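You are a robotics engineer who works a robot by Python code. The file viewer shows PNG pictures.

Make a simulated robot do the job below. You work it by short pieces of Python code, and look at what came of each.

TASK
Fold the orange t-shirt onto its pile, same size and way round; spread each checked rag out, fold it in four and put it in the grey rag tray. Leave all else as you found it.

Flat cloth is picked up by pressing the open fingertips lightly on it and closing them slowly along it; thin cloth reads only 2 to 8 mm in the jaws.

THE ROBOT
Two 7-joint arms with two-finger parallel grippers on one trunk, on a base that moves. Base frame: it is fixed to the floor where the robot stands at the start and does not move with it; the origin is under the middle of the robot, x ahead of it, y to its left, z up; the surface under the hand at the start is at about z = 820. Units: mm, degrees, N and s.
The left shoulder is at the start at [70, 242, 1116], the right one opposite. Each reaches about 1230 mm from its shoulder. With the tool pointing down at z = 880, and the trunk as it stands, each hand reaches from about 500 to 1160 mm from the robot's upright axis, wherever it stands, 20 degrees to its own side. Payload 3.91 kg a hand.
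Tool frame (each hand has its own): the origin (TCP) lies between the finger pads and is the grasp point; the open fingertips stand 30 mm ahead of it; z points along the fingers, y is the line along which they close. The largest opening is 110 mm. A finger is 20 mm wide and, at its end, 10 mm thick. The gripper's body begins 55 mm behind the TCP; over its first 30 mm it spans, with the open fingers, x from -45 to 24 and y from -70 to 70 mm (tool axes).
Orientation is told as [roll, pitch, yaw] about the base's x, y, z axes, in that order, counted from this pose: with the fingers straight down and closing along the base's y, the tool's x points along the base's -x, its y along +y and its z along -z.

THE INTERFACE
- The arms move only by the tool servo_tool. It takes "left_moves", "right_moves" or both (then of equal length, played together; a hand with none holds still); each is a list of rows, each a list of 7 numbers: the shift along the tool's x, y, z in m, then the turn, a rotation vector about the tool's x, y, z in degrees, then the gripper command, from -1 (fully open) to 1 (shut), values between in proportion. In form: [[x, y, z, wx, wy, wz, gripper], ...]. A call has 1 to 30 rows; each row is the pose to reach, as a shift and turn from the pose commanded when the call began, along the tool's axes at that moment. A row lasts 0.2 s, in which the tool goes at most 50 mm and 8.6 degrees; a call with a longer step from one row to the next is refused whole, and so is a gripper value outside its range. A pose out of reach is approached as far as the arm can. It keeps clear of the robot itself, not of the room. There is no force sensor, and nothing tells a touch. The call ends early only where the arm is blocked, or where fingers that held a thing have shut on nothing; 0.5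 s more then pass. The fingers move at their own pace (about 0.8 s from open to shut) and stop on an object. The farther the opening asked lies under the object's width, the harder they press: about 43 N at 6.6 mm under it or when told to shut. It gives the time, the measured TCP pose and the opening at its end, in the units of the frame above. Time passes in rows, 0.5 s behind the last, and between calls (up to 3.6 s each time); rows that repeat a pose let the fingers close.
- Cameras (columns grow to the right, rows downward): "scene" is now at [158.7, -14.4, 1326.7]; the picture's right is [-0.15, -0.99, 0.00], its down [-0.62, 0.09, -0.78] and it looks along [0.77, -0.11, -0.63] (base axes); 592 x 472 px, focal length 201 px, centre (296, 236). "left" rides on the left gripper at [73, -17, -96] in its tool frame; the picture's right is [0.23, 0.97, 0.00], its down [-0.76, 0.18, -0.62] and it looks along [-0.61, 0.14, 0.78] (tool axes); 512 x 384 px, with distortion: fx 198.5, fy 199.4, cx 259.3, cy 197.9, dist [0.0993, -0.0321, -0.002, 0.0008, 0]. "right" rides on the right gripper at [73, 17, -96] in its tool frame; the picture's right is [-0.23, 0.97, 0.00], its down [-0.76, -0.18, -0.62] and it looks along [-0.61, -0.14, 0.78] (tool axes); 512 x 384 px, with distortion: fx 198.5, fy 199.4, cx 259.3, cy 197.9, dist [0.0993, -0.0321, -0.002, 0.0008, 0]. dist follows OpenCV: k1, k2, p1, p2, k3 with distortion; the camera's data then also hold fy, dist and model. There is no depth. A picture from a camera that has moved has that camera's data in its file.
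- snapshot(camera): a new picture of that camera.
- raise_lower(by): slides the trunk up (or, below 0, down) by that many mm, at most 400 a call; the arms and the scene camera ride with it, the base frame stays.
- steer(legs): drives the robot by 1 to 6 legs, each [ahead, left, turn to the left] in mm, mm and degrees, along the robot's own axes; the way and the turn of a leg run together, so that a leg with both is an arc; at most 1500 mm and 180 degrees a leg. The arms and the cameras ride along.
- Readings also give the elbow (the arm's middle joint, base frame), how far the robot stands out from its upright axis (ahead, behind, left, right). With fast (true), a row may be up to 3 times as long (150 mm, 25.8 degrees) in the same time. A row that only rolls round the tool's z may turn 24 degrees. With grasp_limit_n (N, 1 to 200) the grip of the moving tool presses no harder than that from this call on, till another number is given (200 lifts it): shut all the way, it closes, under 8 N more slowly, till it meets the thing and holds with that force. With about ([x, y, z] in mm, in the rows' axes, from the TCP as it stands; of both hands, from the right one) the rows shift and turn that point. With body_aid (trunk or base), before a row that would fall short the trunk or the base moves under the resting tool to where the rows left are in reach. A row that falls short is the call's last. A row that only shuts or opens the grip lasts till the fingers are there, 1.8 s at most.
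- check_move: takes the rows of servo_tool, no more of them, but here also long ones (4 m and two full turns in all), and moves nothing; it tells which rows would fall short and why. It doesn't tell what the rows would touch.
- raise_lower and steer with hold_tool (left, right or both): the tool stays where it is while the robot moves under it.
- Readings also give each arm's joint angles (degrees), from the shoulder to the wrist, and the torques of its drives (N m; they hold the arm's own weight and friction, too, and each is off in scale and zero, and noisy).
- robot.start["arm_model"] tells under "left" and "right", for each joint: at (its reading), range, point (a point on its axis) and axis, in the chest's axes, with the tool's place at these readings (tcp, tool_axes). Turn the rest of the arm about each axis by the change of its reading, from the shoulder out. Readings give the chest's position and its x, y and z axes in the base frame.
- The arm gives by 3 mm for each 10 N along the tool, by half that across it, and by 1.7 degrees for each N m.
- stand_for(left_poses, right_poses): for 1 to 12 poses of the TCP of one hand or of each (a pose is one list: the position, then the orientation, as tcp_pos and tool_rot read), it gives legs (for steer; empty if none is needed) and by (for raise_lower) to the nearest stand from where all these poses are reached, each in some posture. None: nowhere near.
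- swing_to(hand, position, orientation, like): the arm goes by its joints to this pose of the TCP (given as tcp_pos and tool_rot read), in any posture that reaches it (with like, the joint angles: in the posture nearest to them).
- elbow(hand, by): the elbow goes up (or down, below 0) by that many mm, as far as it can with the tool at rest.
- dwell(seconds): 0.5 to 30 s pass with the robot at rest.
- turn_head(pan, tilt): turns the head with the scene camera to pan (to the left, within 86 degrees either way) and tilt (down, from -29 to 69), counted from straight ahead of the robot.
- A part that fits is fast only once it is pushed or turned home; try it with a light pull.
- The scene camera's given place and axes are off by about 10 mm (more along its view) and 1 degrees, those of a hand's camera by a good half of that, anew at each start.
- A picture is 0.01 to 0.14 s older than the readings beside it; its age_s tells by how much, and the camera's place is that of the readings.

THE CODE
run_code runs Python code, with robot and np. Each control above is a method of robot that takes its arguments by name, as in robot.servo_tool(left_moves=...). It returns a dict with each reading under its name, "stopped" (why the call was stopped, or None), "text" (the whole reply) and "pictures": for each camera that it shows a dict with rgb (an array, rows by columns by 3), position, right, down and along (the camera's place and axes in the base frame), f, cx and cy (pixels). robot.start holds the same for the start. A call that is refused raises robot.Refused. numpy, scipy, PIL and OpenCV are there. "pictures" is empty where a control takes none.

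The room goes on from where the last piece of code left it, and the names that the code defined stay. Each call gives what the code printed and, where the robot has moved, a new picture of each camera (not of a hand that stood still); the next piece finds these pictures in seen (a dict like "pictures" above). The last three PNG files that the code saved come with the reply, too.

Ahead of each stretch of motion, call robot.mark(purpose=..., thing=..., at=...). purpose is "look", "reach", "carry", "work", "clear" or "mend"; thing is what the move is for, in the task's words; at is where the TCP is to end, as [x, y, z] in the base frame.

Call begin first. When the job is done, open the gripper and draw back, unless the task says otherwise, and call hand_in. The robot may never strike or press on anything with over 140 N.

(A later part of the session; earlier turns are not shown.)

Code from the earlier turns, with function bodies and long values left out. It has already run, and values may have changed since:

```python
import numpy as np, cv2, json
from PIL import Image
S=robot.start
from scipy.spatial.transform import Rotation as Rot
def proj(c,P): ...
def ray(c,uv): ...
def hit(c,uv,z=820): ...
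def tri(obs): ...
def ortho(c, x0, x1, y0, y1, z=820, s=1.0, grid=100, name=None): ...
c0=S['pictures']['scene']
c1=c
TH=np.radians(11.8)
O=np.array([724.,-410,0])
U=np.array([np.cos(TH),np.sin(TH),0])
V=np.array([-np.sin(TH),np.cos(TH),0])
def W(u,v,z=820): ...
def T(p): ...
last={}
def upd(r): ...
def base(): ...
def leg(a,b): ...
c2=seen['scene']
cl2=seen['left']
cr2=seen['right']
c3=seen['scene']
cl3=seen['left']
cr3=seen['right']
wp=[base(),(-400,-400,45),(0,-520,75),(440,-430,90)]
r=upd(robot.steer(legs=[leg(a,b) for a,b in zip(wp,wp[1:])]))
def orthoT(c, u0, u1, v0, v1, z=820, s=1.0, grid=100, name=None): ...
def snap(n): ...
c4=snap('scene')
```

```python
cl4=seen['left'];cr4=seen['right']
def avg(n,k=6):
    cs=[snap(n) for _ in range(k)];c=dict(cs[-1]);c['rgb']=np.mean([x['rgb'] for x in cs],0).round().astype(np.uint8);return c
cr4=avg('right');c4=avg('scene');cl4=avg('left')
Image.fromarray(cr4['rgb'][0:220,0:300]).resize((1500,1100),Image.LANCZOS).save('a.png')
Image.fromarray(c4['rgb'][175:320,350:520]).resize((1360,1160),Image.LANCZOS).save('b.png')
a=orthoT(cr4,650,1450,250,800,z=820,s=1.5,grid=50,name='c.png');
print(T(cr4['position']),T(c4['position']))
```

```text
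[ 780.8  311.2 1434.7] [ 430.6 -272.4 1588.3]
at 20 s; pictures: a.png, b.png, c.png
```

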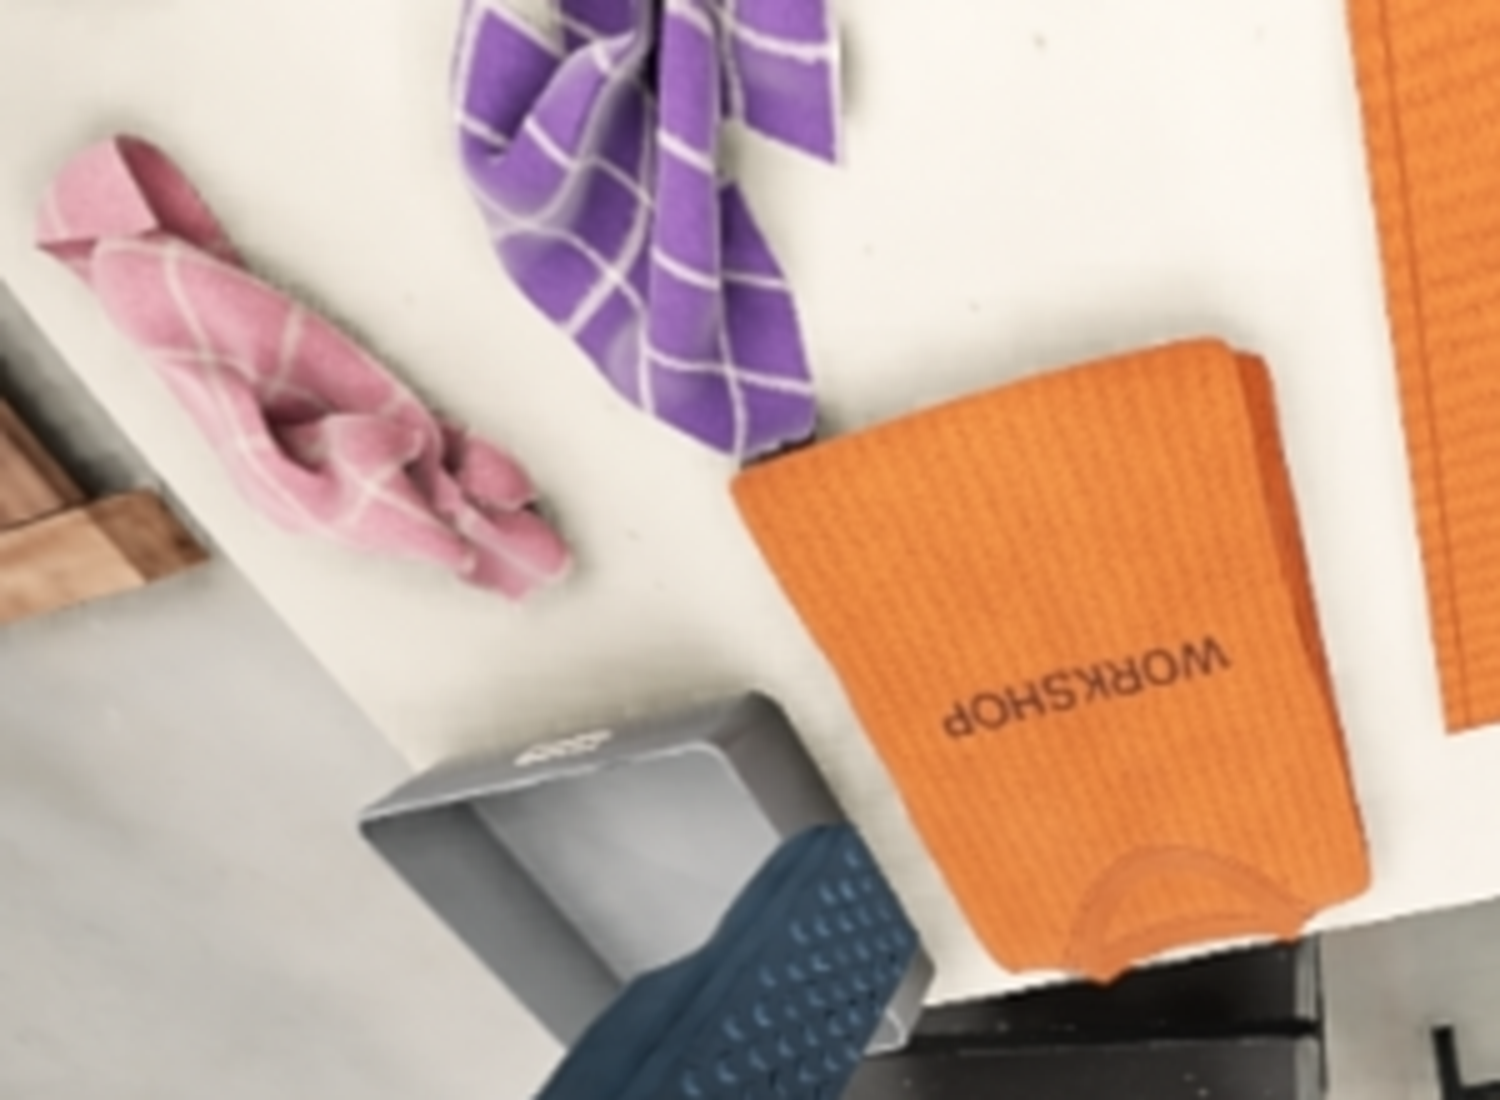

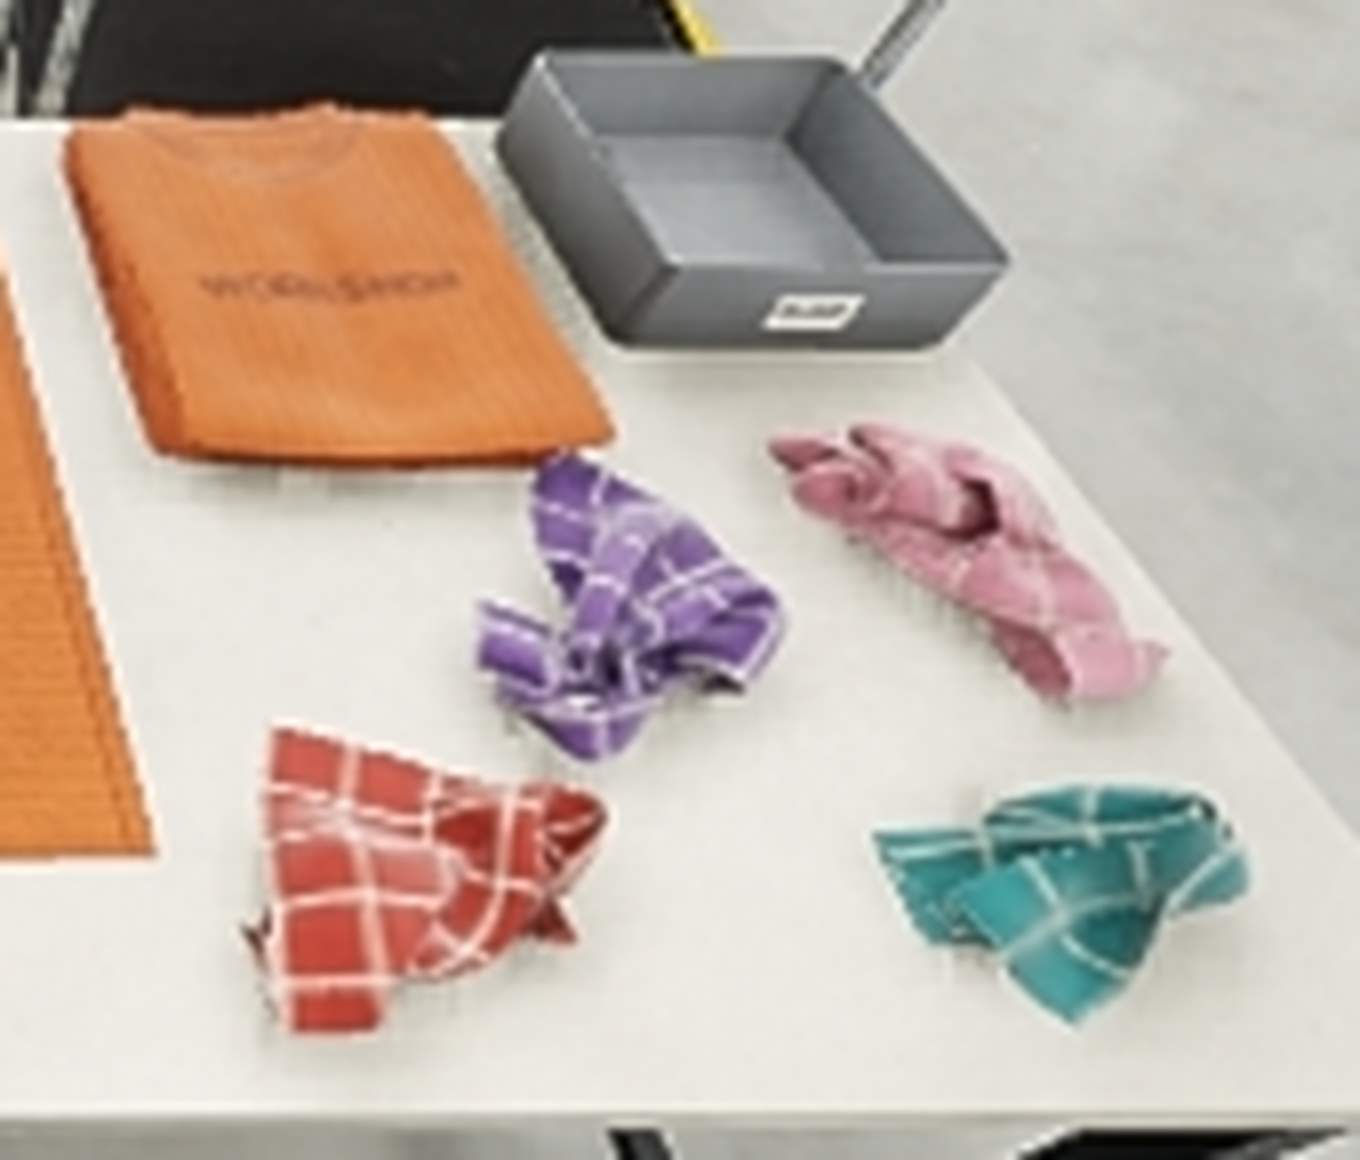

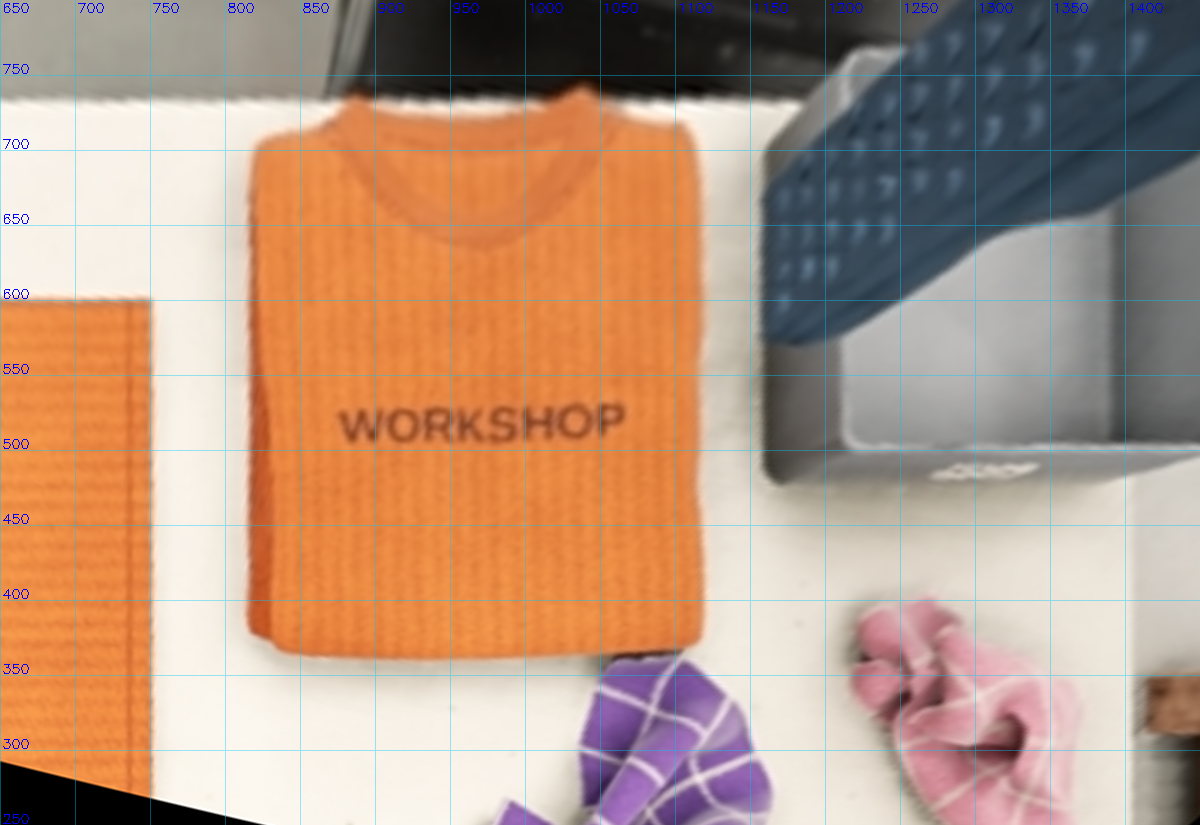

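```python
from scipy.optimize import least_squares
views=[('scene',c0),('scene',c1),('scene',c2),('scene',c3),('scene',c4),('left',S['pictures']['left']),('left',cl2),('left',cl3),('left',cl4),('right',S['pictures']['right']),('right',cr2),('right',cr3),('right',cr4)]
def fix(c,p):
    c=dict(c);R=np.stack([c['right'],c['down'],c['along']],1)
    c['position']=c['position']+R@p[:3]
    R=R@Rot.from_rotvec(np.radians(p[3:6])).as_matrix()
    c['right'],c['down'],c['along']=R.T
    return c
def rays(c,uv):
    uv=np.asarray(uv,float).reshape(-1,2)
    if 'dist' in c:
        K=np.array([[c['f'],0,c['cx']],[0,c['fy'],c['cy']],[0,0,1]])
        xy=cv2.undistortPointsIter(uv[:,None],K,np.array(c['dist']),None,None,(3,100,1e-9))[:,0]
    else: xy=(uv-[c['cx'],c['cy']])/c['f']
    return np.c_[xy,np.ones(len(xy))]
def onplane(c,n,z):
    d=n@np.stack([c['right'],c['down'],c['along']]);t=(z-c['position'][2])/d[:,2]
    P=c['position']+t[:,None]*d-O
    return np.c_[P@U,P@V],t
data=[]
for n,c in views:
    im=c['rgb'].astype(np.float32)
    k=4
    big=cv2.resize(im,None,fx=k,fy=k,interpolation=cv2.INTER_CUBIC)
    m=((big[...,2]<140)&(big[...,0]-big[...,2]>35)).astype(np.uint8)
    m=cv2.morphologyEx(m,cv2.MORPH_CLOSE,np.ones((5,5),np.uint8))
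    cs,_=cv2.findContours(m,cv2.RETR_EXTERNAL,cv2.CHAIN_APPROX_NONE)
    pts=np.concatenate([x[::10,0] for x in cs if len(x)>200])
    bright=cv2.dilate(big[...,2],np.ones((15,15),np.uint8))
    pts=pts[bright[pts[:,1],pts[:,0]]>165]
    uv=(pts+.5)/k-.5
    data.append((n,c,rays(c,uv)))
poly0=np.array([(40,280),(100,145),(208,-18),(345,66),(325,112),(737,115),(732,600),(320,600),(340,653),(208,733),(105,570),(40,437)],float)
def sd(P,poly):
    best=np.full(len(P),1e9);bi=np.zeros(len(P),int);sg=np.zeros(len(P));nn=np.zeros((len(P),2))
    for i in range(len(poly)-1):
        a,b=poly[i],poly[i+1];e=b-a;L=np.linalg.norm(e);e=e/L
        t=np.clip((P-a)@e,0,L);d=np.linalg.norm(P-a-t[:,None]*e,axis=1)
        w=d<best;best[w]=d[w];bi[w]=i;s=(P-a)@np.array([e[1],-e[0]]);sg[w]=s[w]
    return best,bi,sg
names=['scene','left','right']
def unpack(x): return {n:x[6*i:6*i+6] for i,n in enumerate(names)},x[18],x[19:43].reshape(-1,2),x[43:].reshape(-1,3)
x=np.r_[np.zeros(18),821,poly0.ravel(),np.zeros(6)]
grp=[0,0,0,1,2,0,0,1,2,0,0,1,2]
for gate in (35,20,10,6):
    cp,z,poly,bo=unpack(x);sel=[]
    for n,c,nr in data:
        P,t=onplane(fix(c,cp[n]),nr,z);d,bi,_=sd(P,poly);w=(d<gate)&(t>0)&((P[:,0]>75));sel.append((w,bi[w]))
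    def res(x):
        cp,z,poly,bo=unpack(x);out=[]
        for (n,c,nr),(w,bi),g in zip(data,sel,grp):
            P,t=onplane(fix(c,cp[n]),nr[w],z)
            if g<2: P=P+bo[g,:2]+np.radians(bo[g,2])*np.c_[-(P[:,1]-400),P[:,0]+500]
            a=poly[bi];e=poly[bi+1]-a;e/=np.linalg.norm(e,axis=1)[:,None]
            out.append(((P-a)[:,0]*e[:,1]-(P-a)[:,1]*e[:,0])/(t/200)/2)
        out.append(cp['scene']/[8,8,12,1,1,1]);out.append(cp['left']/[4,4,6,.6,.6,.6]);out.append(cp['right']/[4,4,6,.6,.6,.6])
        out.append([(z-821)/4]);out.append((poly-poly0).ravel()/30);out.append((bo/[2,2,.1]).ravel())
        return np.concatenate(out)
    s=least_squares(res,x,loss='soft_l1');x=s.x
    print(gate,np.std(s.fun),[w.sum() for w,_ in sel])
cp,z,poly,bo=unpack(x);np.set_printoptions(precision=2);print(cp,z,poly,bo)
```

```text
35 0.42575488302772 [np.int64(139), np.int64(67), np.int64(124), np.int64(129), np.int64(163), np.int64(115), np.int64(169), np.int64(242), np.int64(128), np.int64(116), np.int64(153), np.int64(124), np.int64(157)]
20 0.19636386181201984 [np.int64(136), np.int64(62), np.int64(122), np.int64(130), np.int64(166), np.int64(115), np.int64(167), np.int64(245), np.int64(137), np.int64(117), np.int64(158), np.int64(122), np.int64(152)]
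10 0.18906929068809178 [np.int64(136), np.int64(62), np.int64(122), np.int64(130), np.int64(166), np.int64(115), np.int64(167), np.int64(245), np.int64(137), np.int64(117), np.int64(156), np.int64(122), np.int64(152)]
6 0.18380472488195157 [np.int64(131), np.int64(62), np.int64(122), np.int64(129), np.int64(166), np.int64(115), np.int64(167), np.int64(245), np.int64(137), np.int64(117), np.int64(154), np.int64(122), np.int64(152)]
{'scene': array([  5.76,   4.11, -10.14,   0.35,   0.51,  -0.3 ]), 'left': array([-2.24, -0.4 ,  4.19,  0.37, -0.49, -0.45]), 'right': array([ 3.67,  3.51,  9.57, -0.08, -0.05, -0.2 ])} 822.7640299702448 [[ 57.35 285.7 ]
 [109.99 144.5 ]
 [218.93 -26.88]
 [357.15  61.03]
 [335.05 109.91]
 [752.92 112.28]
 [751.   605.62]
 [332.14 604.85]
 [354.25 653.8 ]
 [217.46 741.41]
 [109.95 572.93]
 [ 57.01 431.37]] [[ 0.67 -0.13 -0.02]
 [-0.02 -0.72  0.02]]
at 20 s; pictures: none, as the robot has not moved
```

```python
CP=cp
def cal(c,n): return fix(c,CP[n])
def snap(n,k=3):
    cs=[robot.snapshot(camera=n)['pictures'][n] for _ in range(k)];c=dict(cs[-1]);c['rgb']=np.mean([x['rgb'] for x in cs],0).round().astype(np.uint8);return cal(c,n)
np.set_printoptions(precision=1)
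sc=cal(c4,'scene');rc=cal(cr4,'right');s2=cal(c2,'scene')
def zs(p):return (350+(p[0]+.5)/8-.5,175+(p[1]+.5)/8-.5)
def zr(p):return ((p[0]+.5)/5-.5,(p[1]+.5)/5-.5)
for n,a,b in [('W',(203,288),(1226,650)),('P',(460,280),(945,724)),('collarL',(130,108),(1298,938)),('collarR',(325,103),(1108,983)),('nearR',(615,437),(733,482)),('nearL',(185,442),(1222,340)),('trayNL',(672,266),(712,745)),('trayNR',(1010,264),(362,824)),('trayFL',(543,54),(900,1010))]:
    p,e=tri([(sc,zs(a)),(rc,zr(b))]);print(n,T(p),np.array(e))
a=orthoT(rc,750,1150,320,760,z=850,s=1.5,grid=50);b=orthoT(sc,750,1150,320,760,z=850,s=1.5,grid=50)
Image.fromarray(np.hstack([a,b])).save('a.png')
orthoT(sc,-100,1500,-100,850,z=821,s=.9,name='b.png');
```

```text
W [868.4 510.7 859.7] [0.1 0.1]
P [1041.6  515.3  863.9] [0.2 0.2]
collarL [874.9 727.6 843.1] [2. 2.]
collarR [1022.6  731.6  847.1] [0.1 0.1]
nearR [1089.4  377.9  860. ] [0.5 0.5]
nearL [828.1 375.6 854.3] [3.6 3.6]
trayNL [1151.9  487.1  902.9] [0.9 0.9]
trayNR [1370.9  490.5  902.9] [0.4 0.4]
trayFL [1112.6  652.7  947. ] [0.8 0.8]
at 20 s; pictures: a.png, b.png
```

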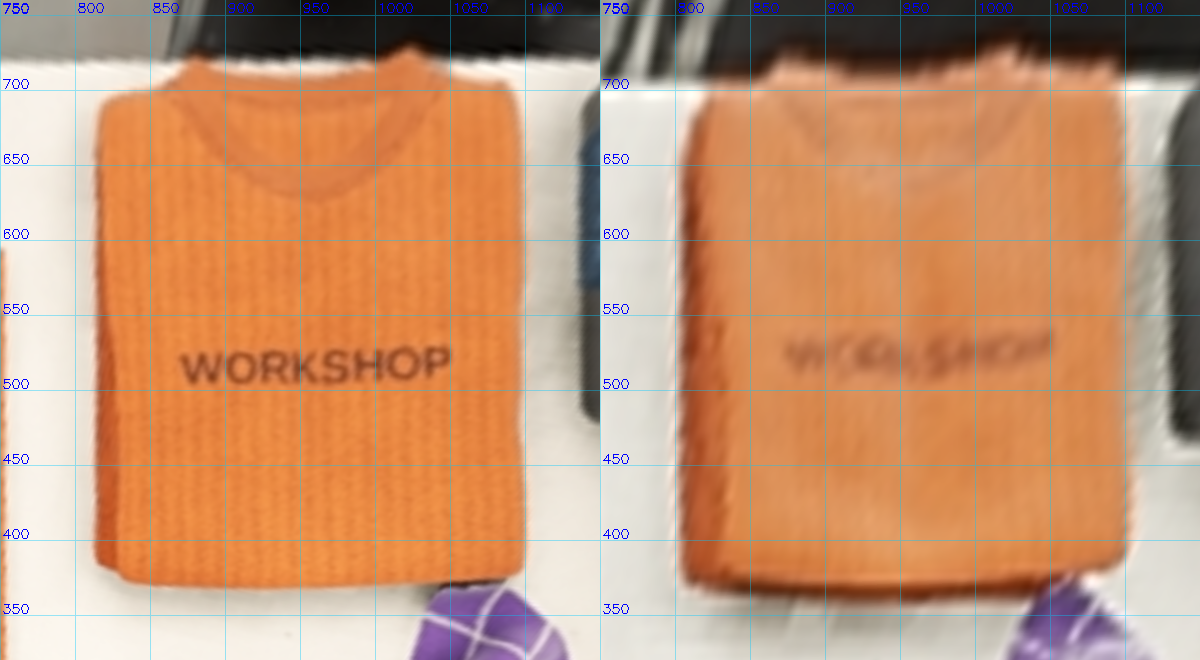

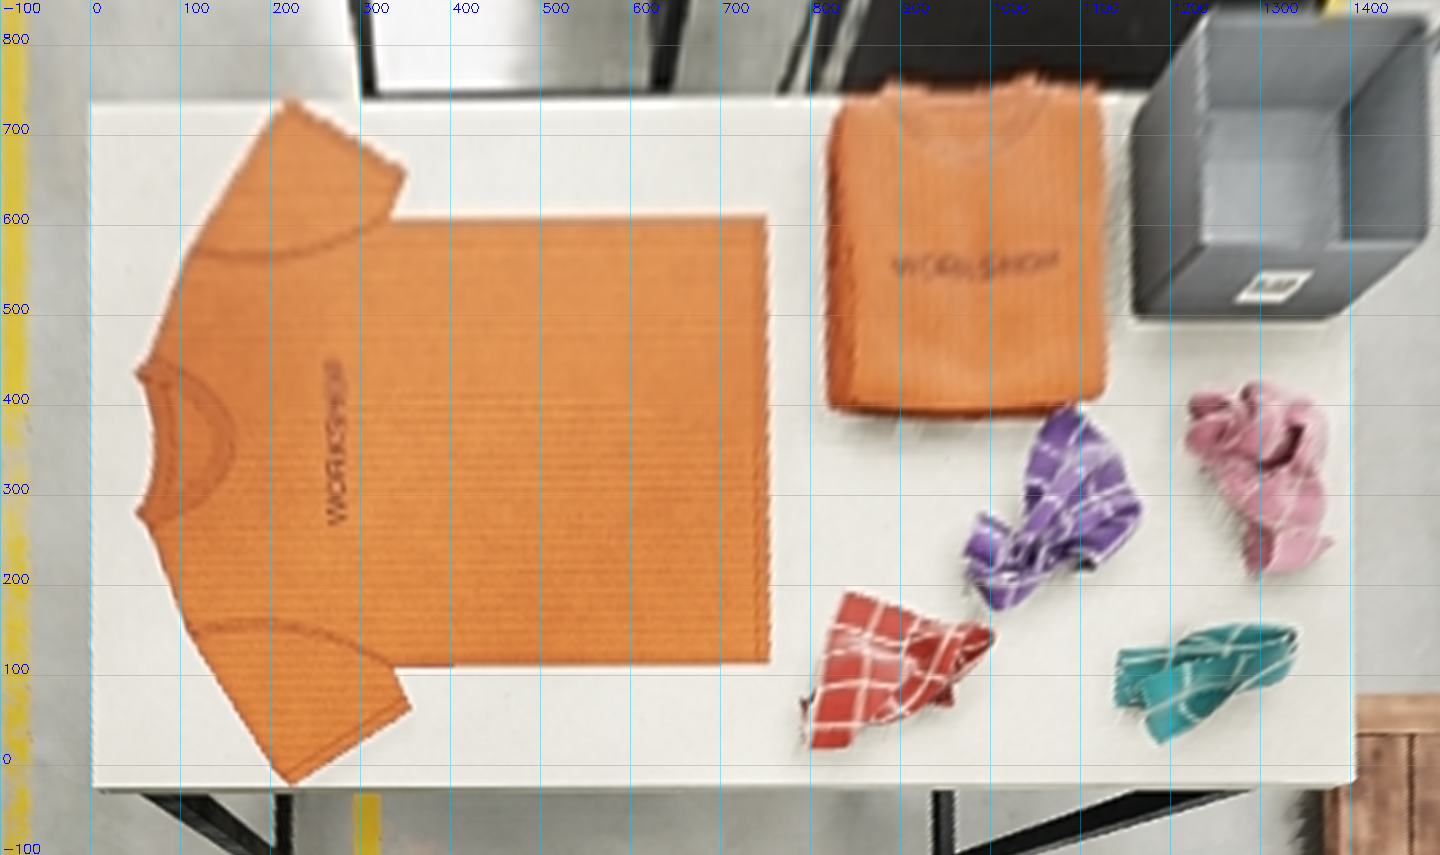

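```python
from scipy.interpolate import PchipInterpolator, CubicSpline
from scipy.spatial.transform import RotationSpline, Slerp
RT=Rot.from_euler('z',TH);R0=Rot.from_matrix(np.diag([-1.,1,-1]))
ZT=821.0
def ori(psi=0,lean=0,ldir=90):
    # psi 0: closing along u, camera toward robot. lean: fingers point 'lean' deg off vertical toward table direction ldir (0=+u,90=+v)
    R=Rot.from_euler('z',90+psi,degrees=True)*R0
    d=np.array([np.cos(np.radians(ldir)),np.sin(np.radians(ldir)),0])
    ax=np.cross([0,0,-1.],d)
    return Rot.from_rotvec(ax*np.radians(lean))*R
def meas(h):
    R=RT.inv()*Rot.from_euler('xyz',last[h+'_tool_rot'],degrees=True)*R0
    return T(last[h+'_tcp_pos'])+R.apply([0,0,30.]),R
def toW(tip,R):
    p=np.asarray(tip,float)-R.apply([0,0,30.])
    return W(*p).tolist(),(RT*R*R0.inv()).as_euler('xyz',degrees=True).tolist()
cmd={};gap={'left':110.,'right':110.}
def sync(*hs):
    for h in hs or ('left','right'): cmd[h]=meas(h)
def g2c(g): return float(np.clip(1-2*g/110.,-1,1))
def mkrows(h,seq):
    t0,Rr=cmd[h];p0=t0-Rr.apply([0,0,30.]);out=[]
    for t,R,g in seq:
        p=np.asarray(t,float)-R.apply([0,0,30.])
        out.append([*map(float,Rr.inv().apply(p-p0)/1000),*map(float,np.degrees((Rr.inv()*R).as_rotvec())),g2c(g)])
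    return out
def plan(keys,v=45,w=8.0,ease=True,start=None):
    # keys: {hand:[(tip,R or None,gap or None),...]} equal length; smooth path through them
    hs=list(keys);K={}
    for h in hs:
        t,R=cmd[h] if start is None else start[h][:2];g=gap[h] if start is None else start[h][2];L=[(np.array(t,float),R,g)]
        for k in keys[h]:
            k=list(k)+[None]*(3-len(k))
            t=L[-1][0] if k[0] is None else np.array(k[0],float);R=L[-1][1] if k[1] is None else k[1];g=L[-1][2] if k[2] is None else k[2]
            L.append((t,R,g))
        K[h]=L
    n=len(K[hs[0]]);vs=np.broadcast_to(v,n-1)
    dt=[max(max(np.linalg.norm(K[h][i+1][0]-K[h][i][0])/vs[i],np.degrees((K[h][i].__getitem__(1).inv()*K[h][i+1][1]).magnitude())/w,.3) for h in hs) for i in range(n-1)]
    ts=np.r_[0,np.cumsum(dt)]
    F={}
    for h in hs:
        F[h]=(PchipInterpolator(ts,np.array([k[0] for k in K[h]])),Slerp(ts,Rot.concatenate([k[1] for k in K[h]])),[k[2] for k in K[h]])
    # dense re-timing so that no row is too long
    tt=np.linspace(0,ts[-1],600);cost=np.zeros(599)
    for h in hs:
        P=F[h][0](tt);Rr=F[h][1](np.clip(tt,0,ts[-1]));C=P-Rr.apply([0,0,30.])
        vv=vs[np.clip(np.searchsorted(ts,tt[1:])-1,0,n-2)]
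        cost=np.maximum.reduce([cost,np.linalg.norm(np.diff(C,axis=0),axis=1)/vv,np.degrees((Rr[:-1].inv()*Rr[1:]).magnitude())/w])
    cc=np.r_[0,np.cumsum(cost+1e-6)];tot=cc[-1]
    if ease and tot>2:
        m=int(np.ceil(tot+1.1));wt=np.ones(m);wt[0]=.55;wt[-1]=.35
    else:
        m=max(1,int(np.ceil(tot)));wt=np.ones(m)
    s=np.cumsum(wt)/wt.sum()*tot;t=np.clip(np.interp(s,cc,tt),0,ts[-1]);t[-1]=ts[-1]
    out={}
    for h in hs:
        gs=np.interp(t,ts,F[h][2]);gl=K[h][0][2];G=[]
        for i,g in enumerate(gs):
            fin=F[h][2][-1]
            if abs(g-gl)>=5 and (abs(g-fin)>=4 or abs(g-fin)<1e-6 or abs(gl-fin)<1e-6) or i==len(gs)-1: gl=g
            G.append(gl)
        out[h]=[(F[h][0](a),F[h][1](a),g) for a,g in zip(t,G)]
    return out
def show():
    for h in ('left','right'):
        t,R=meas(h);print(h,'tip',t,'err',t-cmd[h][0],'ang %.1f'%np.degrees((R.inv()*cmd[h][1]).magnitude()),'gap',last[h+'_finger_gap'],'q',np.round(last[h+'_joint angles']).astype(int),'tq',last[h+'_joint torques'][:4])
    print('t',last['clock'],'chest z',last['chest position'][2],'base',np.array(base()))
def run(seqs,quiet=False,**kw):
    n=len(next(iter(seqs.values())));k=int(np.ceil(n/30));sz=int(np.ceil(n/k))
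    for i in range(0,n,sz):
        a={h+'_moves':mkrows(h,s[i:i+sz]) for h,s in seqs.items()}
        r=upd(robot.servo_tool(**a,**kw))
        for h,s in seqs.items():
            e=s[i:i+sz][-1];cmd[h]=(np.array(e[0],float),e[1]);gap[h]=e[2]
        if r['stopped']:
            print('STOPPED',r['stopped']);sync(*seqs);show();raise RuntimeError('stopped')
    if not quiet: print(n,'rows');show()
    return r
def check(seqs,step=None):
    n=len(next(iter(seqs.values())));idx=np.unique(np.linspace(0,n-1,min(n,30)).round().astype(int))
    r=robot.check_move(**{h+'_moves':mkrows(h,[s[i] for i in idx]) for h,s in seqs.items()})
    print(n,'rows:',r['text'][:900]);return r
def mark(purpose,thing,tip): robot.mark(purpose=purpose,thing=thing,at=[round(float(a)) for a in W(tip[0],tip[1],tip[2]+30)])
upd(robot.snapshot(camera='scene'));sync();show()
VF=493.5
print(robot.stand_for(left_poses=[sum(toW((104,VF,ZT),ori(-90)),[]),sum(toW((104,600,ZT+520),ori(-90)),[]),sum(toW((104,130,ZT+15),ori(-90,40,90)),[])],right_poses=[sum(toW((736,VF,ZT),ori(90)),[]),sum(toW((736,600,ZT+520),ori(90)),[]),sum(toW((736,130,ZT+15),ori(90,40,90)),[])])['text'])
for ps in (90,-90):
  check(plan({'left':[((104,VF,ZT),ori(-90),60),((104,600,ZT+520),),((104,130,ZT+15),ori(-90,40,90))],'right':[((736,VF,ZT),ori(ps),60),((736,600,ZT+520),),((736,130,ZT+15),ori(ps,40,90))]}))
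```

```text
left tip [ 141.1  237.5 1249.6] err [0. 0. 0.] ang 0.0 gap 110.0 q [ 90  61 -80 120  94 -98  59] tq [33.28, 1.69, 21.98, 1.21]
right tip [ 797.   384.  1308.5] err [0. 0. 0.] ang 0.0 gap 110.0 q [ 102   55  -91   96  -83   98 -138] tq [47.8, -4.04, 22.79, 2.17]
t 20.1 chest z 1395.2 base [ 430.3 -426.5   90.1]
legs: [[150.0, 0.0, 0.0]]
by: 0.0
44 rows: right hand would fall short: row 6, 7, 8, 9, 10, 11, 12, 13, 14, 15, 16, 17, 18, 19, 20, 21, 22, 23, 24, 25, 26, 29, 30 (row 6: joint 7 at its end (1 is at the shoulder); short by 36.0 mm and 5.0 degrees; another posture of the arm reaches the last pose; with body_aid the robot looks for a place from which the rows are in reach)
44 rows: right hand would fall short: row 29, 30 (row 29: joint 5 at its end (1 is at the shoulder); short by 57.0 mm and 2.0 degrees; another posture of the arm reaches the last pose; with body_aid the robot looks for a place from which the rows are in reach)
at 20 s; pictures: scene
```

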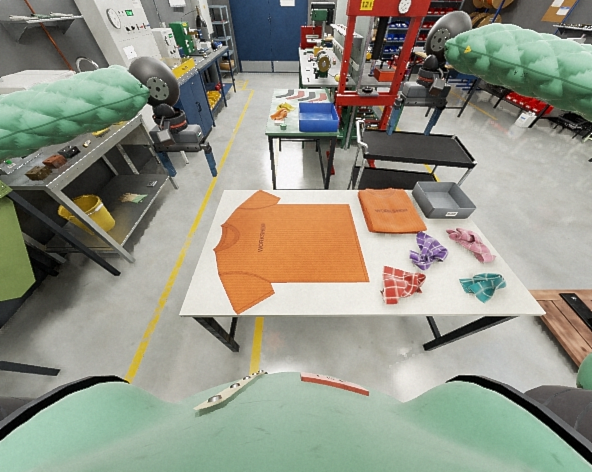

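```python
AM=S['arm_model']
def chest():
    return np.array(last['chest position']),np.array(last['chest axes']).T
def fk(h,q,ch=None,pts=False):
    m=AM[h];P=np.array(m['point'],float);A=np.array(m['axis'],float);A/=np.linalg.norm(A,axis=1)[:,None]
    R=np.eye(3);t=np.zeros(3);J=[]
    for i in range(7):
        J.append(R@P[i]+t)
        Ri=Rot.from_rotvec(A[i]*np.radians(q[i]-m['at'][i])).as_matrix()
        t=t+R@(P[i]-Ri@P[i]);R=R@Ri
    p=R@np.array(m['tcp'])+t;Rt=R@np.array(m['tool_axes']).T
    cp_,cR=ch or chest()
    Rw=Rot.from_matrix(cR@Rt);Rtb=RT.inv()*Rw
    tip=T(cp_+cR@p)+Rtb.apply([0,0,30.])
    if pts: return tip,Rtb,[T(cp_+cR@j) for j in J]
    return tip,Rtb
def ik(h,tip,R,q0,ch=None,wq=.02):
    rg=np.array(AM[h]['range']);q0=np.clip(np.array(q0,float),rg[:,0]+3.1,rg[:,1]-3.1)
    def f(q):
        t,Rr=fk(h,q,ch);return np.r_[t-tip,np.degrees((Rr*R.inv()).as_rotvec())*5,wq*(q-q0)]
    s=least_squares(f,q0,bounds=(rg[:,0]+3,rg[:,1]-3));return s.x,np.linalg.norm(s.fun[:6])
for h in ('left','right'): print(fk(h,last[h+'_joint angles'])[0],meas(h)[0])
q=last['left_joint angles']
for p,R in [((104,VF,1000),ori(-90)),((104,VF,ZT),ori(-90)),((104,600,ZT+520),ori(-90)),((104,130,ZT+15),ori(-90,40,90))]:
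    q,e=ik('left',np.array(p),R,q);print(q,e)
q=[90,58,-85,110,96,-98,-45]
for p,R in [((736,VF,1100),ori(90)),((736,VF,ZT),ori(90)),((736,600,ZT+520),ori(90)),((736,130,ZT+15),ori(90,40,90))]:
    q,e=ik('right',np.array(p),R,q);print(q,e)
```

```text
[ 140.9  228.7 1255.8] [ 141.1  237.5 1249.6]
[ 797.   374.4 1317.1] [ 797.   384.  1308.5]
[ 78.5  41.8 -90.4  75.8  83.6 -80.1 -55.4] 0.01492181899249757
[ 68.6  36.  -92.7  64.4  80.5 -68.8 -59.4] 0.0017584470677564218
[  98.    29.6  -85.6   51.6   90.3 -100.9  -67.8] 0.005174077776286693
[ 47.3  68.9 -97.2 127.9   0.6 -58.8   2.3] 0.02234481726848901
[ 84.2  41.9 -88.8  78.9  86.2 -86.5 -52.9] 0.0036173274021716467
[ 68.8  34.9 -93.   64.7  80.2 -69.  -57.9] 0.002232958623385283
[  98.    28.5  -85.6   51.9   90.5 -100.8  -66.3] 0.005143744988441644
[ 47.3  66.8 -97.2 128.2   0.7 -61.2   2.4] 0.02148121604801297
at 20 s; pictures: none, as the robot has not moved
```

```python
mark("reach","orange t-shirt",(736,VF,ZT))
p,o=toW((750,450,1160),ori(70))
r=upd(robot.swing_to(hand='right',position=p,orientation=o,like=[88,45,-88,84,87,-89,-30]));print(r['stopped'])
sync();show()
r=run(plan({'left':[((104,VF,ZT+160),ori(-90),60),((104,VF,ZT+25),)],'right':[((736,VF,ZT+160),ori(90),60),((736,VF,ZT+25),)]}))
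```

```text
None
left tip [ 139.7  237.1 1249.6] err [0. 0. 0.] ang 0.0 gap 110.0 q [ 89  61 -80 120  94 -98  59] tq [32.74, 0.34, 22.52, 0.95]
right tip [ 749.6  449.8 1160.3] err [0. 0. 0.] ang 0.0 gap 110.0 q [ 85  48 -84  89  87 -92 -29] tq [52.52, 2.9, 22.96, 4.83]
t 26.6 chest z 1400.6 base [ 430.3 -426.6   90.1]
16 rows
left tip [105.1 492.5 847.2] err [ 1.1 -1.   1.2] ang 0.2 gap 60.0 q [ 69  38 -91  69  79 -71 -57] tq [48.3, 7.48, 20.6, 4.65]
right tip [737.2 493.  845.5] err [ 1.2 -0.5 -0.5] ang 0.3 gap 60.0 q [ 69  37 -90  69  78 -72 -56] tq [56.24, 7.65, 19.84, 6.31]
t 31.0 chest z 1400.4 base [ 430.3 -426.6   90.1]
at 31 s; pictures: scene, right, left
```

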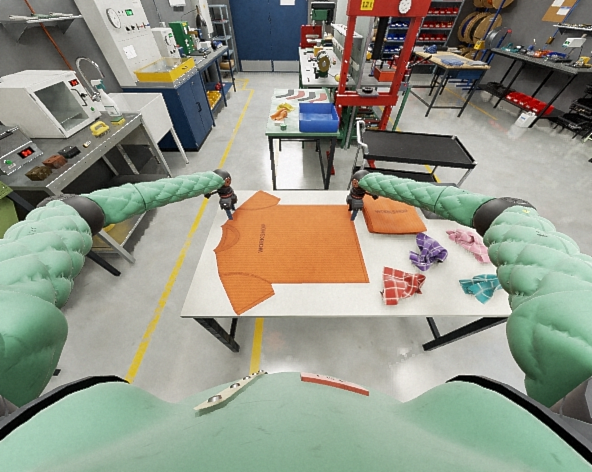

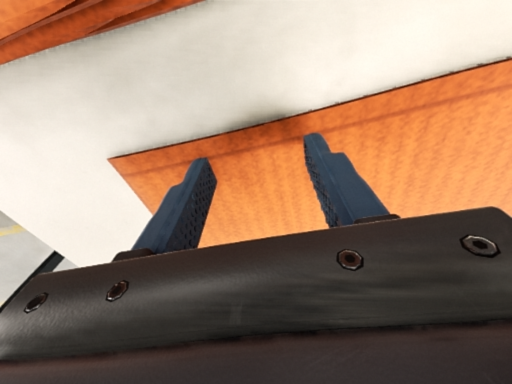

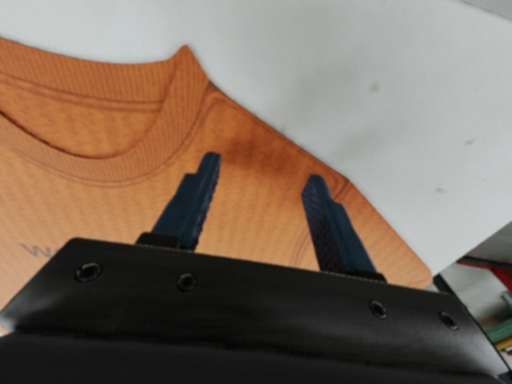

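```python
def PT(c,p): p=np.asarray(p,float);return proj(c,W(*p))
def overlay(h,c=None,z=None,k=2,g=None):
    c=c or snap(h);im=cv2.resize(c['rgb'],None,fx=k,fy=k,interpolation=cv2.INTER_CUBIC)
    t,R=meas(h);g=g if g is not None else last[h+'_finger_gap']
    for sgn in (-1,1):
        cs=[t+R.apply([x,sgn*(g/2+y),0]) for x,y in ((-10,0),(10,0),(10,10),(-10,10))]
        for pts,col in ((cs,(0,255,0)),([[p[0],p[1],z or ZT] for p in cs],(255,255,0))):
            uv=np.array([PT(c,p) for p in pts])
            if np.isfinite(uv).all(): cv2.polylines(im,[((uv+.5)*k-.5).round().astype(np.int32)],True,col,1)
    return im
cl5=snap('left');cr5=snap('right')
Image.fromarray(overlay('left',cl5,k=3)[:900]).save('a.png');Image.fromarray(overlay('right',cr5,k=3)[:900]).save('b.png')
print(T(hit(cl5,(186,44),822)),T(hit(cl5,(348,178),822)),T(hit(cr5,(107,158),822)),T(hit(cr5,(400,89),822)))
```

```text
[ 48.9 434.1 822. ] [108.1 568.3 822. ] [754.2 606.5 822. ] [753.3 395.9 822. ]
at 31 s; pictures: a.png, b.png
```

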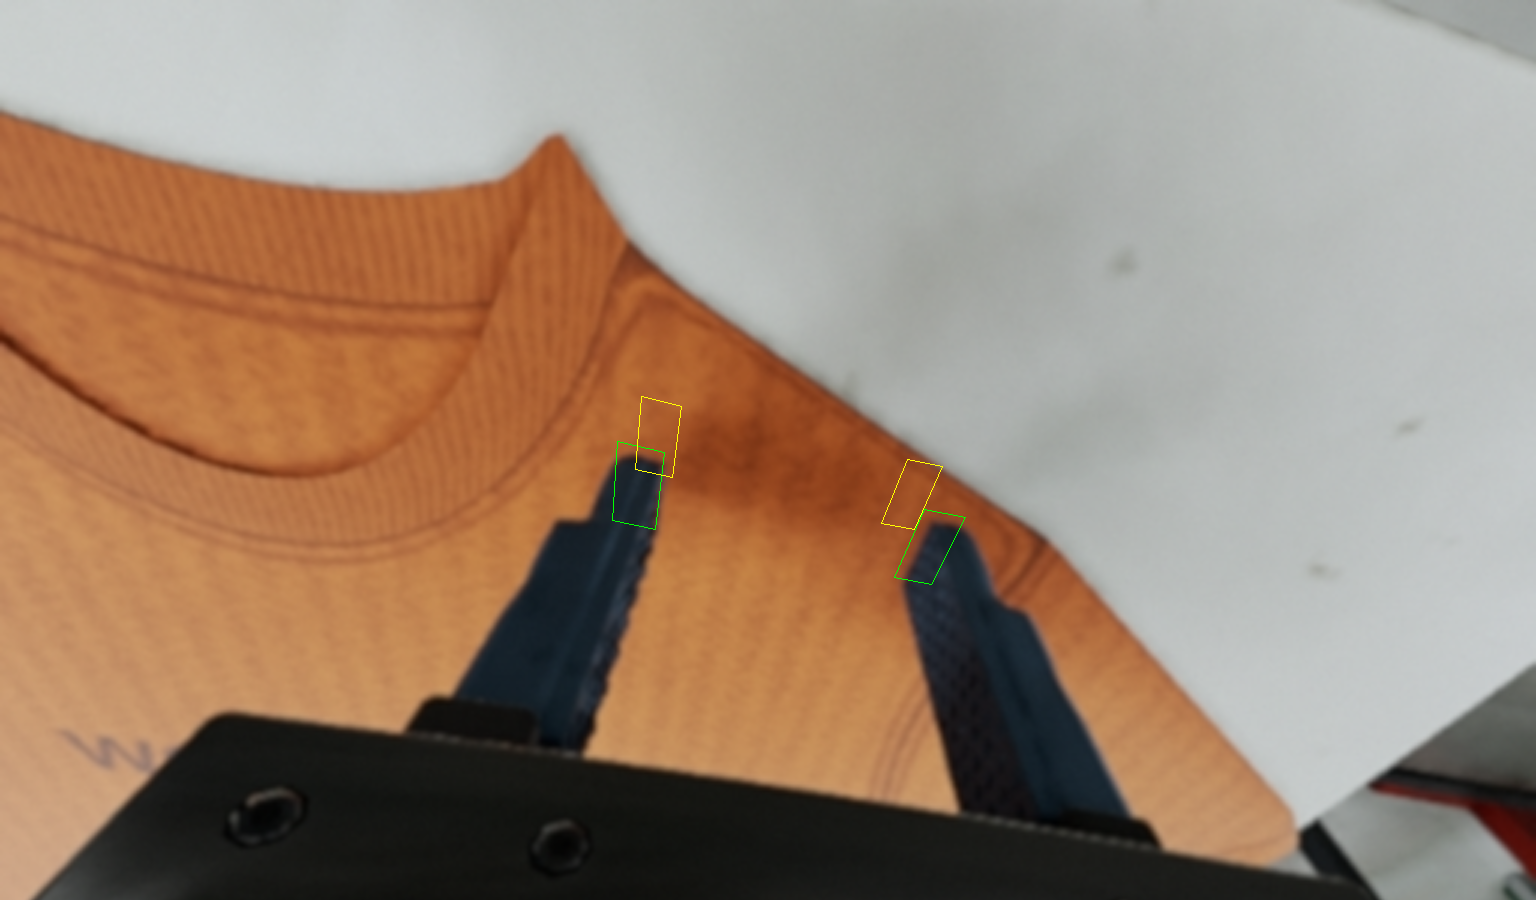

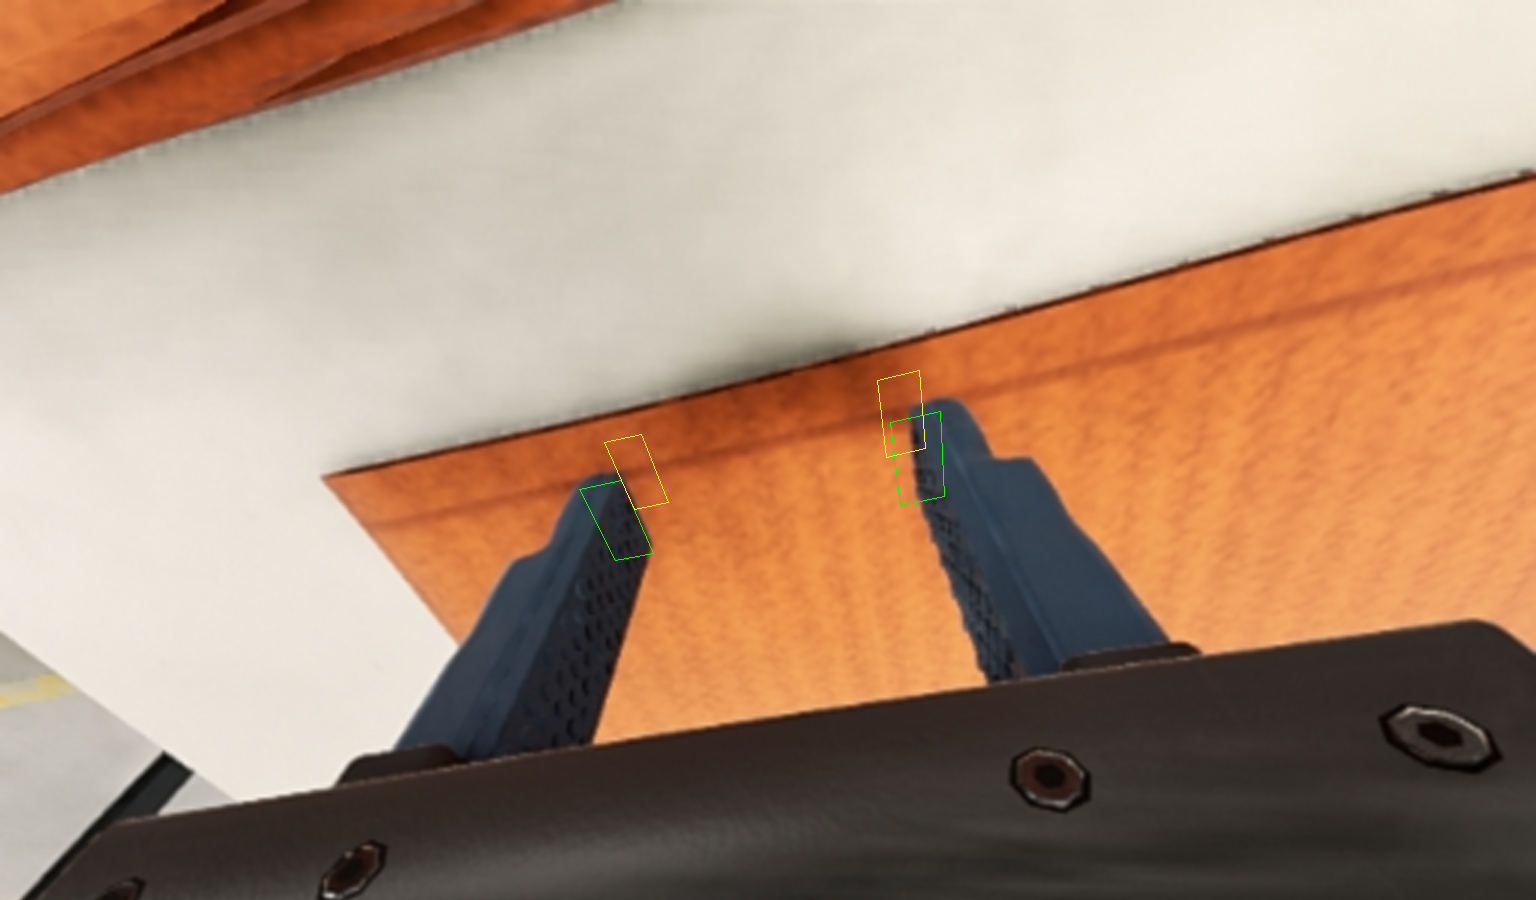

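```python
r=run(plan({'left':[((105,VF+1,ZT-1),)],'right':[((736,VF+1,ZT-1),)]},v=8))
```

```text
5 rows
left tip [105.9 493.5 822.4] err [ 0.9 -1.   2.4] ang 0.2 gap 60.0 q [ 68  37 -90  67  78 -70 -58] tq [46.3, 7.2, 20.05, 4.46]
right tip [737.5 494.5 822.2] err [ 1.5 -0.   2.2] ang 0.3 gap 60.0 q [ 67  36 -90  67  77 -70 -57] tq [51.54, 7.69, 17.41, 5.62]
t 32.4 chest z 1400.6 base [ 430.3 -426.6   90.1]
at 32 s; pictures: scene, right, left
```

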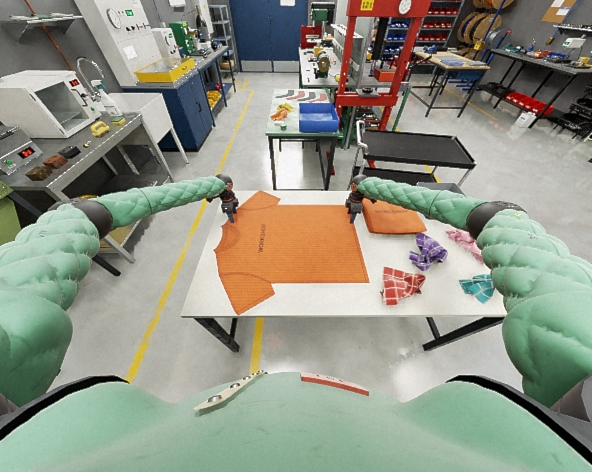

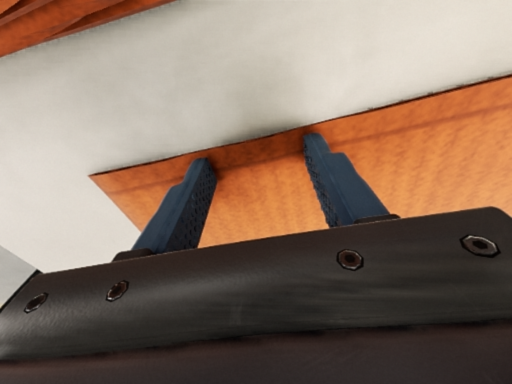

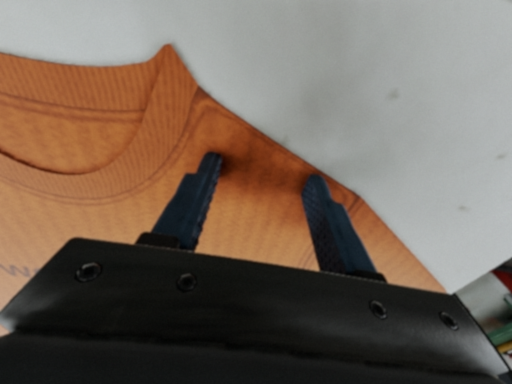

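```python
def closeseq(hs,step=6):
    n=int(np.ceil((max(gap[h] for h in hs)-6)/step))
    out={}
    for h in hs:
        gs=list(np.linspace(gap[h],6,n+1)[1:])+[0,0]
        out[h]=[(cmd[h][0],cmd[h][1],g) for g in gs]
    return out
mark("work","orange t-shirt",(105,VF,ZT))
r=run(closeseq(['left','right']))
```

```text
11 rows
left tip [106.2 493.7 822.2] err [ 1.2 -0.8  2.2] ang 0.2 gap 3.2 q [ 68  37 -90  66  78 -70 -58] tq [46.45, 7.99, 19.06, 3.7]
right tip [737.1 494.7 822.2] err [1.1 0.2 2.2] ang 0.2 gap 3.2 q [ 68  36 -91  67  78 -70 -57] tq [50.52, 8.12, 17.07, 5.67]
t 41.3 chest z 1401.2 base [ 430.3 -426.6   90.1]
at 41 s; pictures: scene, right, left
```

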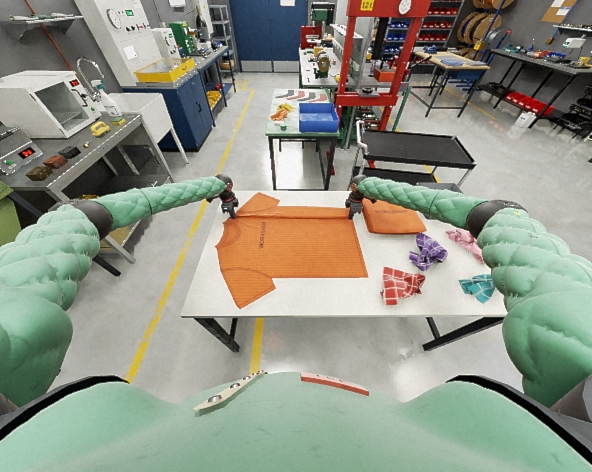

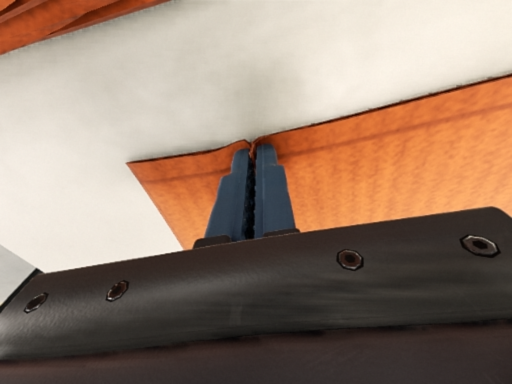

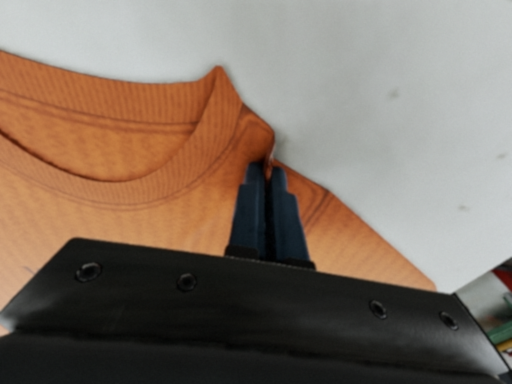

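```python
mark("work","orange t-shirt",(105,600,ZT+520))
r=run(plan({'left':[((104,VF+5,ZT+60),),((103,540,ZT+260),)],'right':[((737,VF+5,ZT+60),),((738,540,ZT+260),)]},v=[15,25]))
Image.fromarray(snap('scene')['rgb'][100:330,150:450]).resize((1200,920),Image.LANCZOS).save('a.png')
```

```text
14 rows
left tip [ 104.1  539.3 1082.6] err [ 1.1 -0.7  1.6] ang 0.2 gap 3.2 q [ 82  40 -86  72  85 -86 -58] tq [51.07, 3.99, 22.4, 2.92]
right tip [ 738.5  540.5 1080.4] err [ 0.5  0.5 -0.6] ang 0.0 gap 3.2 q [ 82  39 -87  72  84 -86 -57] tq [59.33, 4.52, 21.37, 5.19]
t 44.6 chest z 1400.7 base [ 430.3 -426.6   90.1]
at 46 s; pictures: scene, right, left, a.png
```

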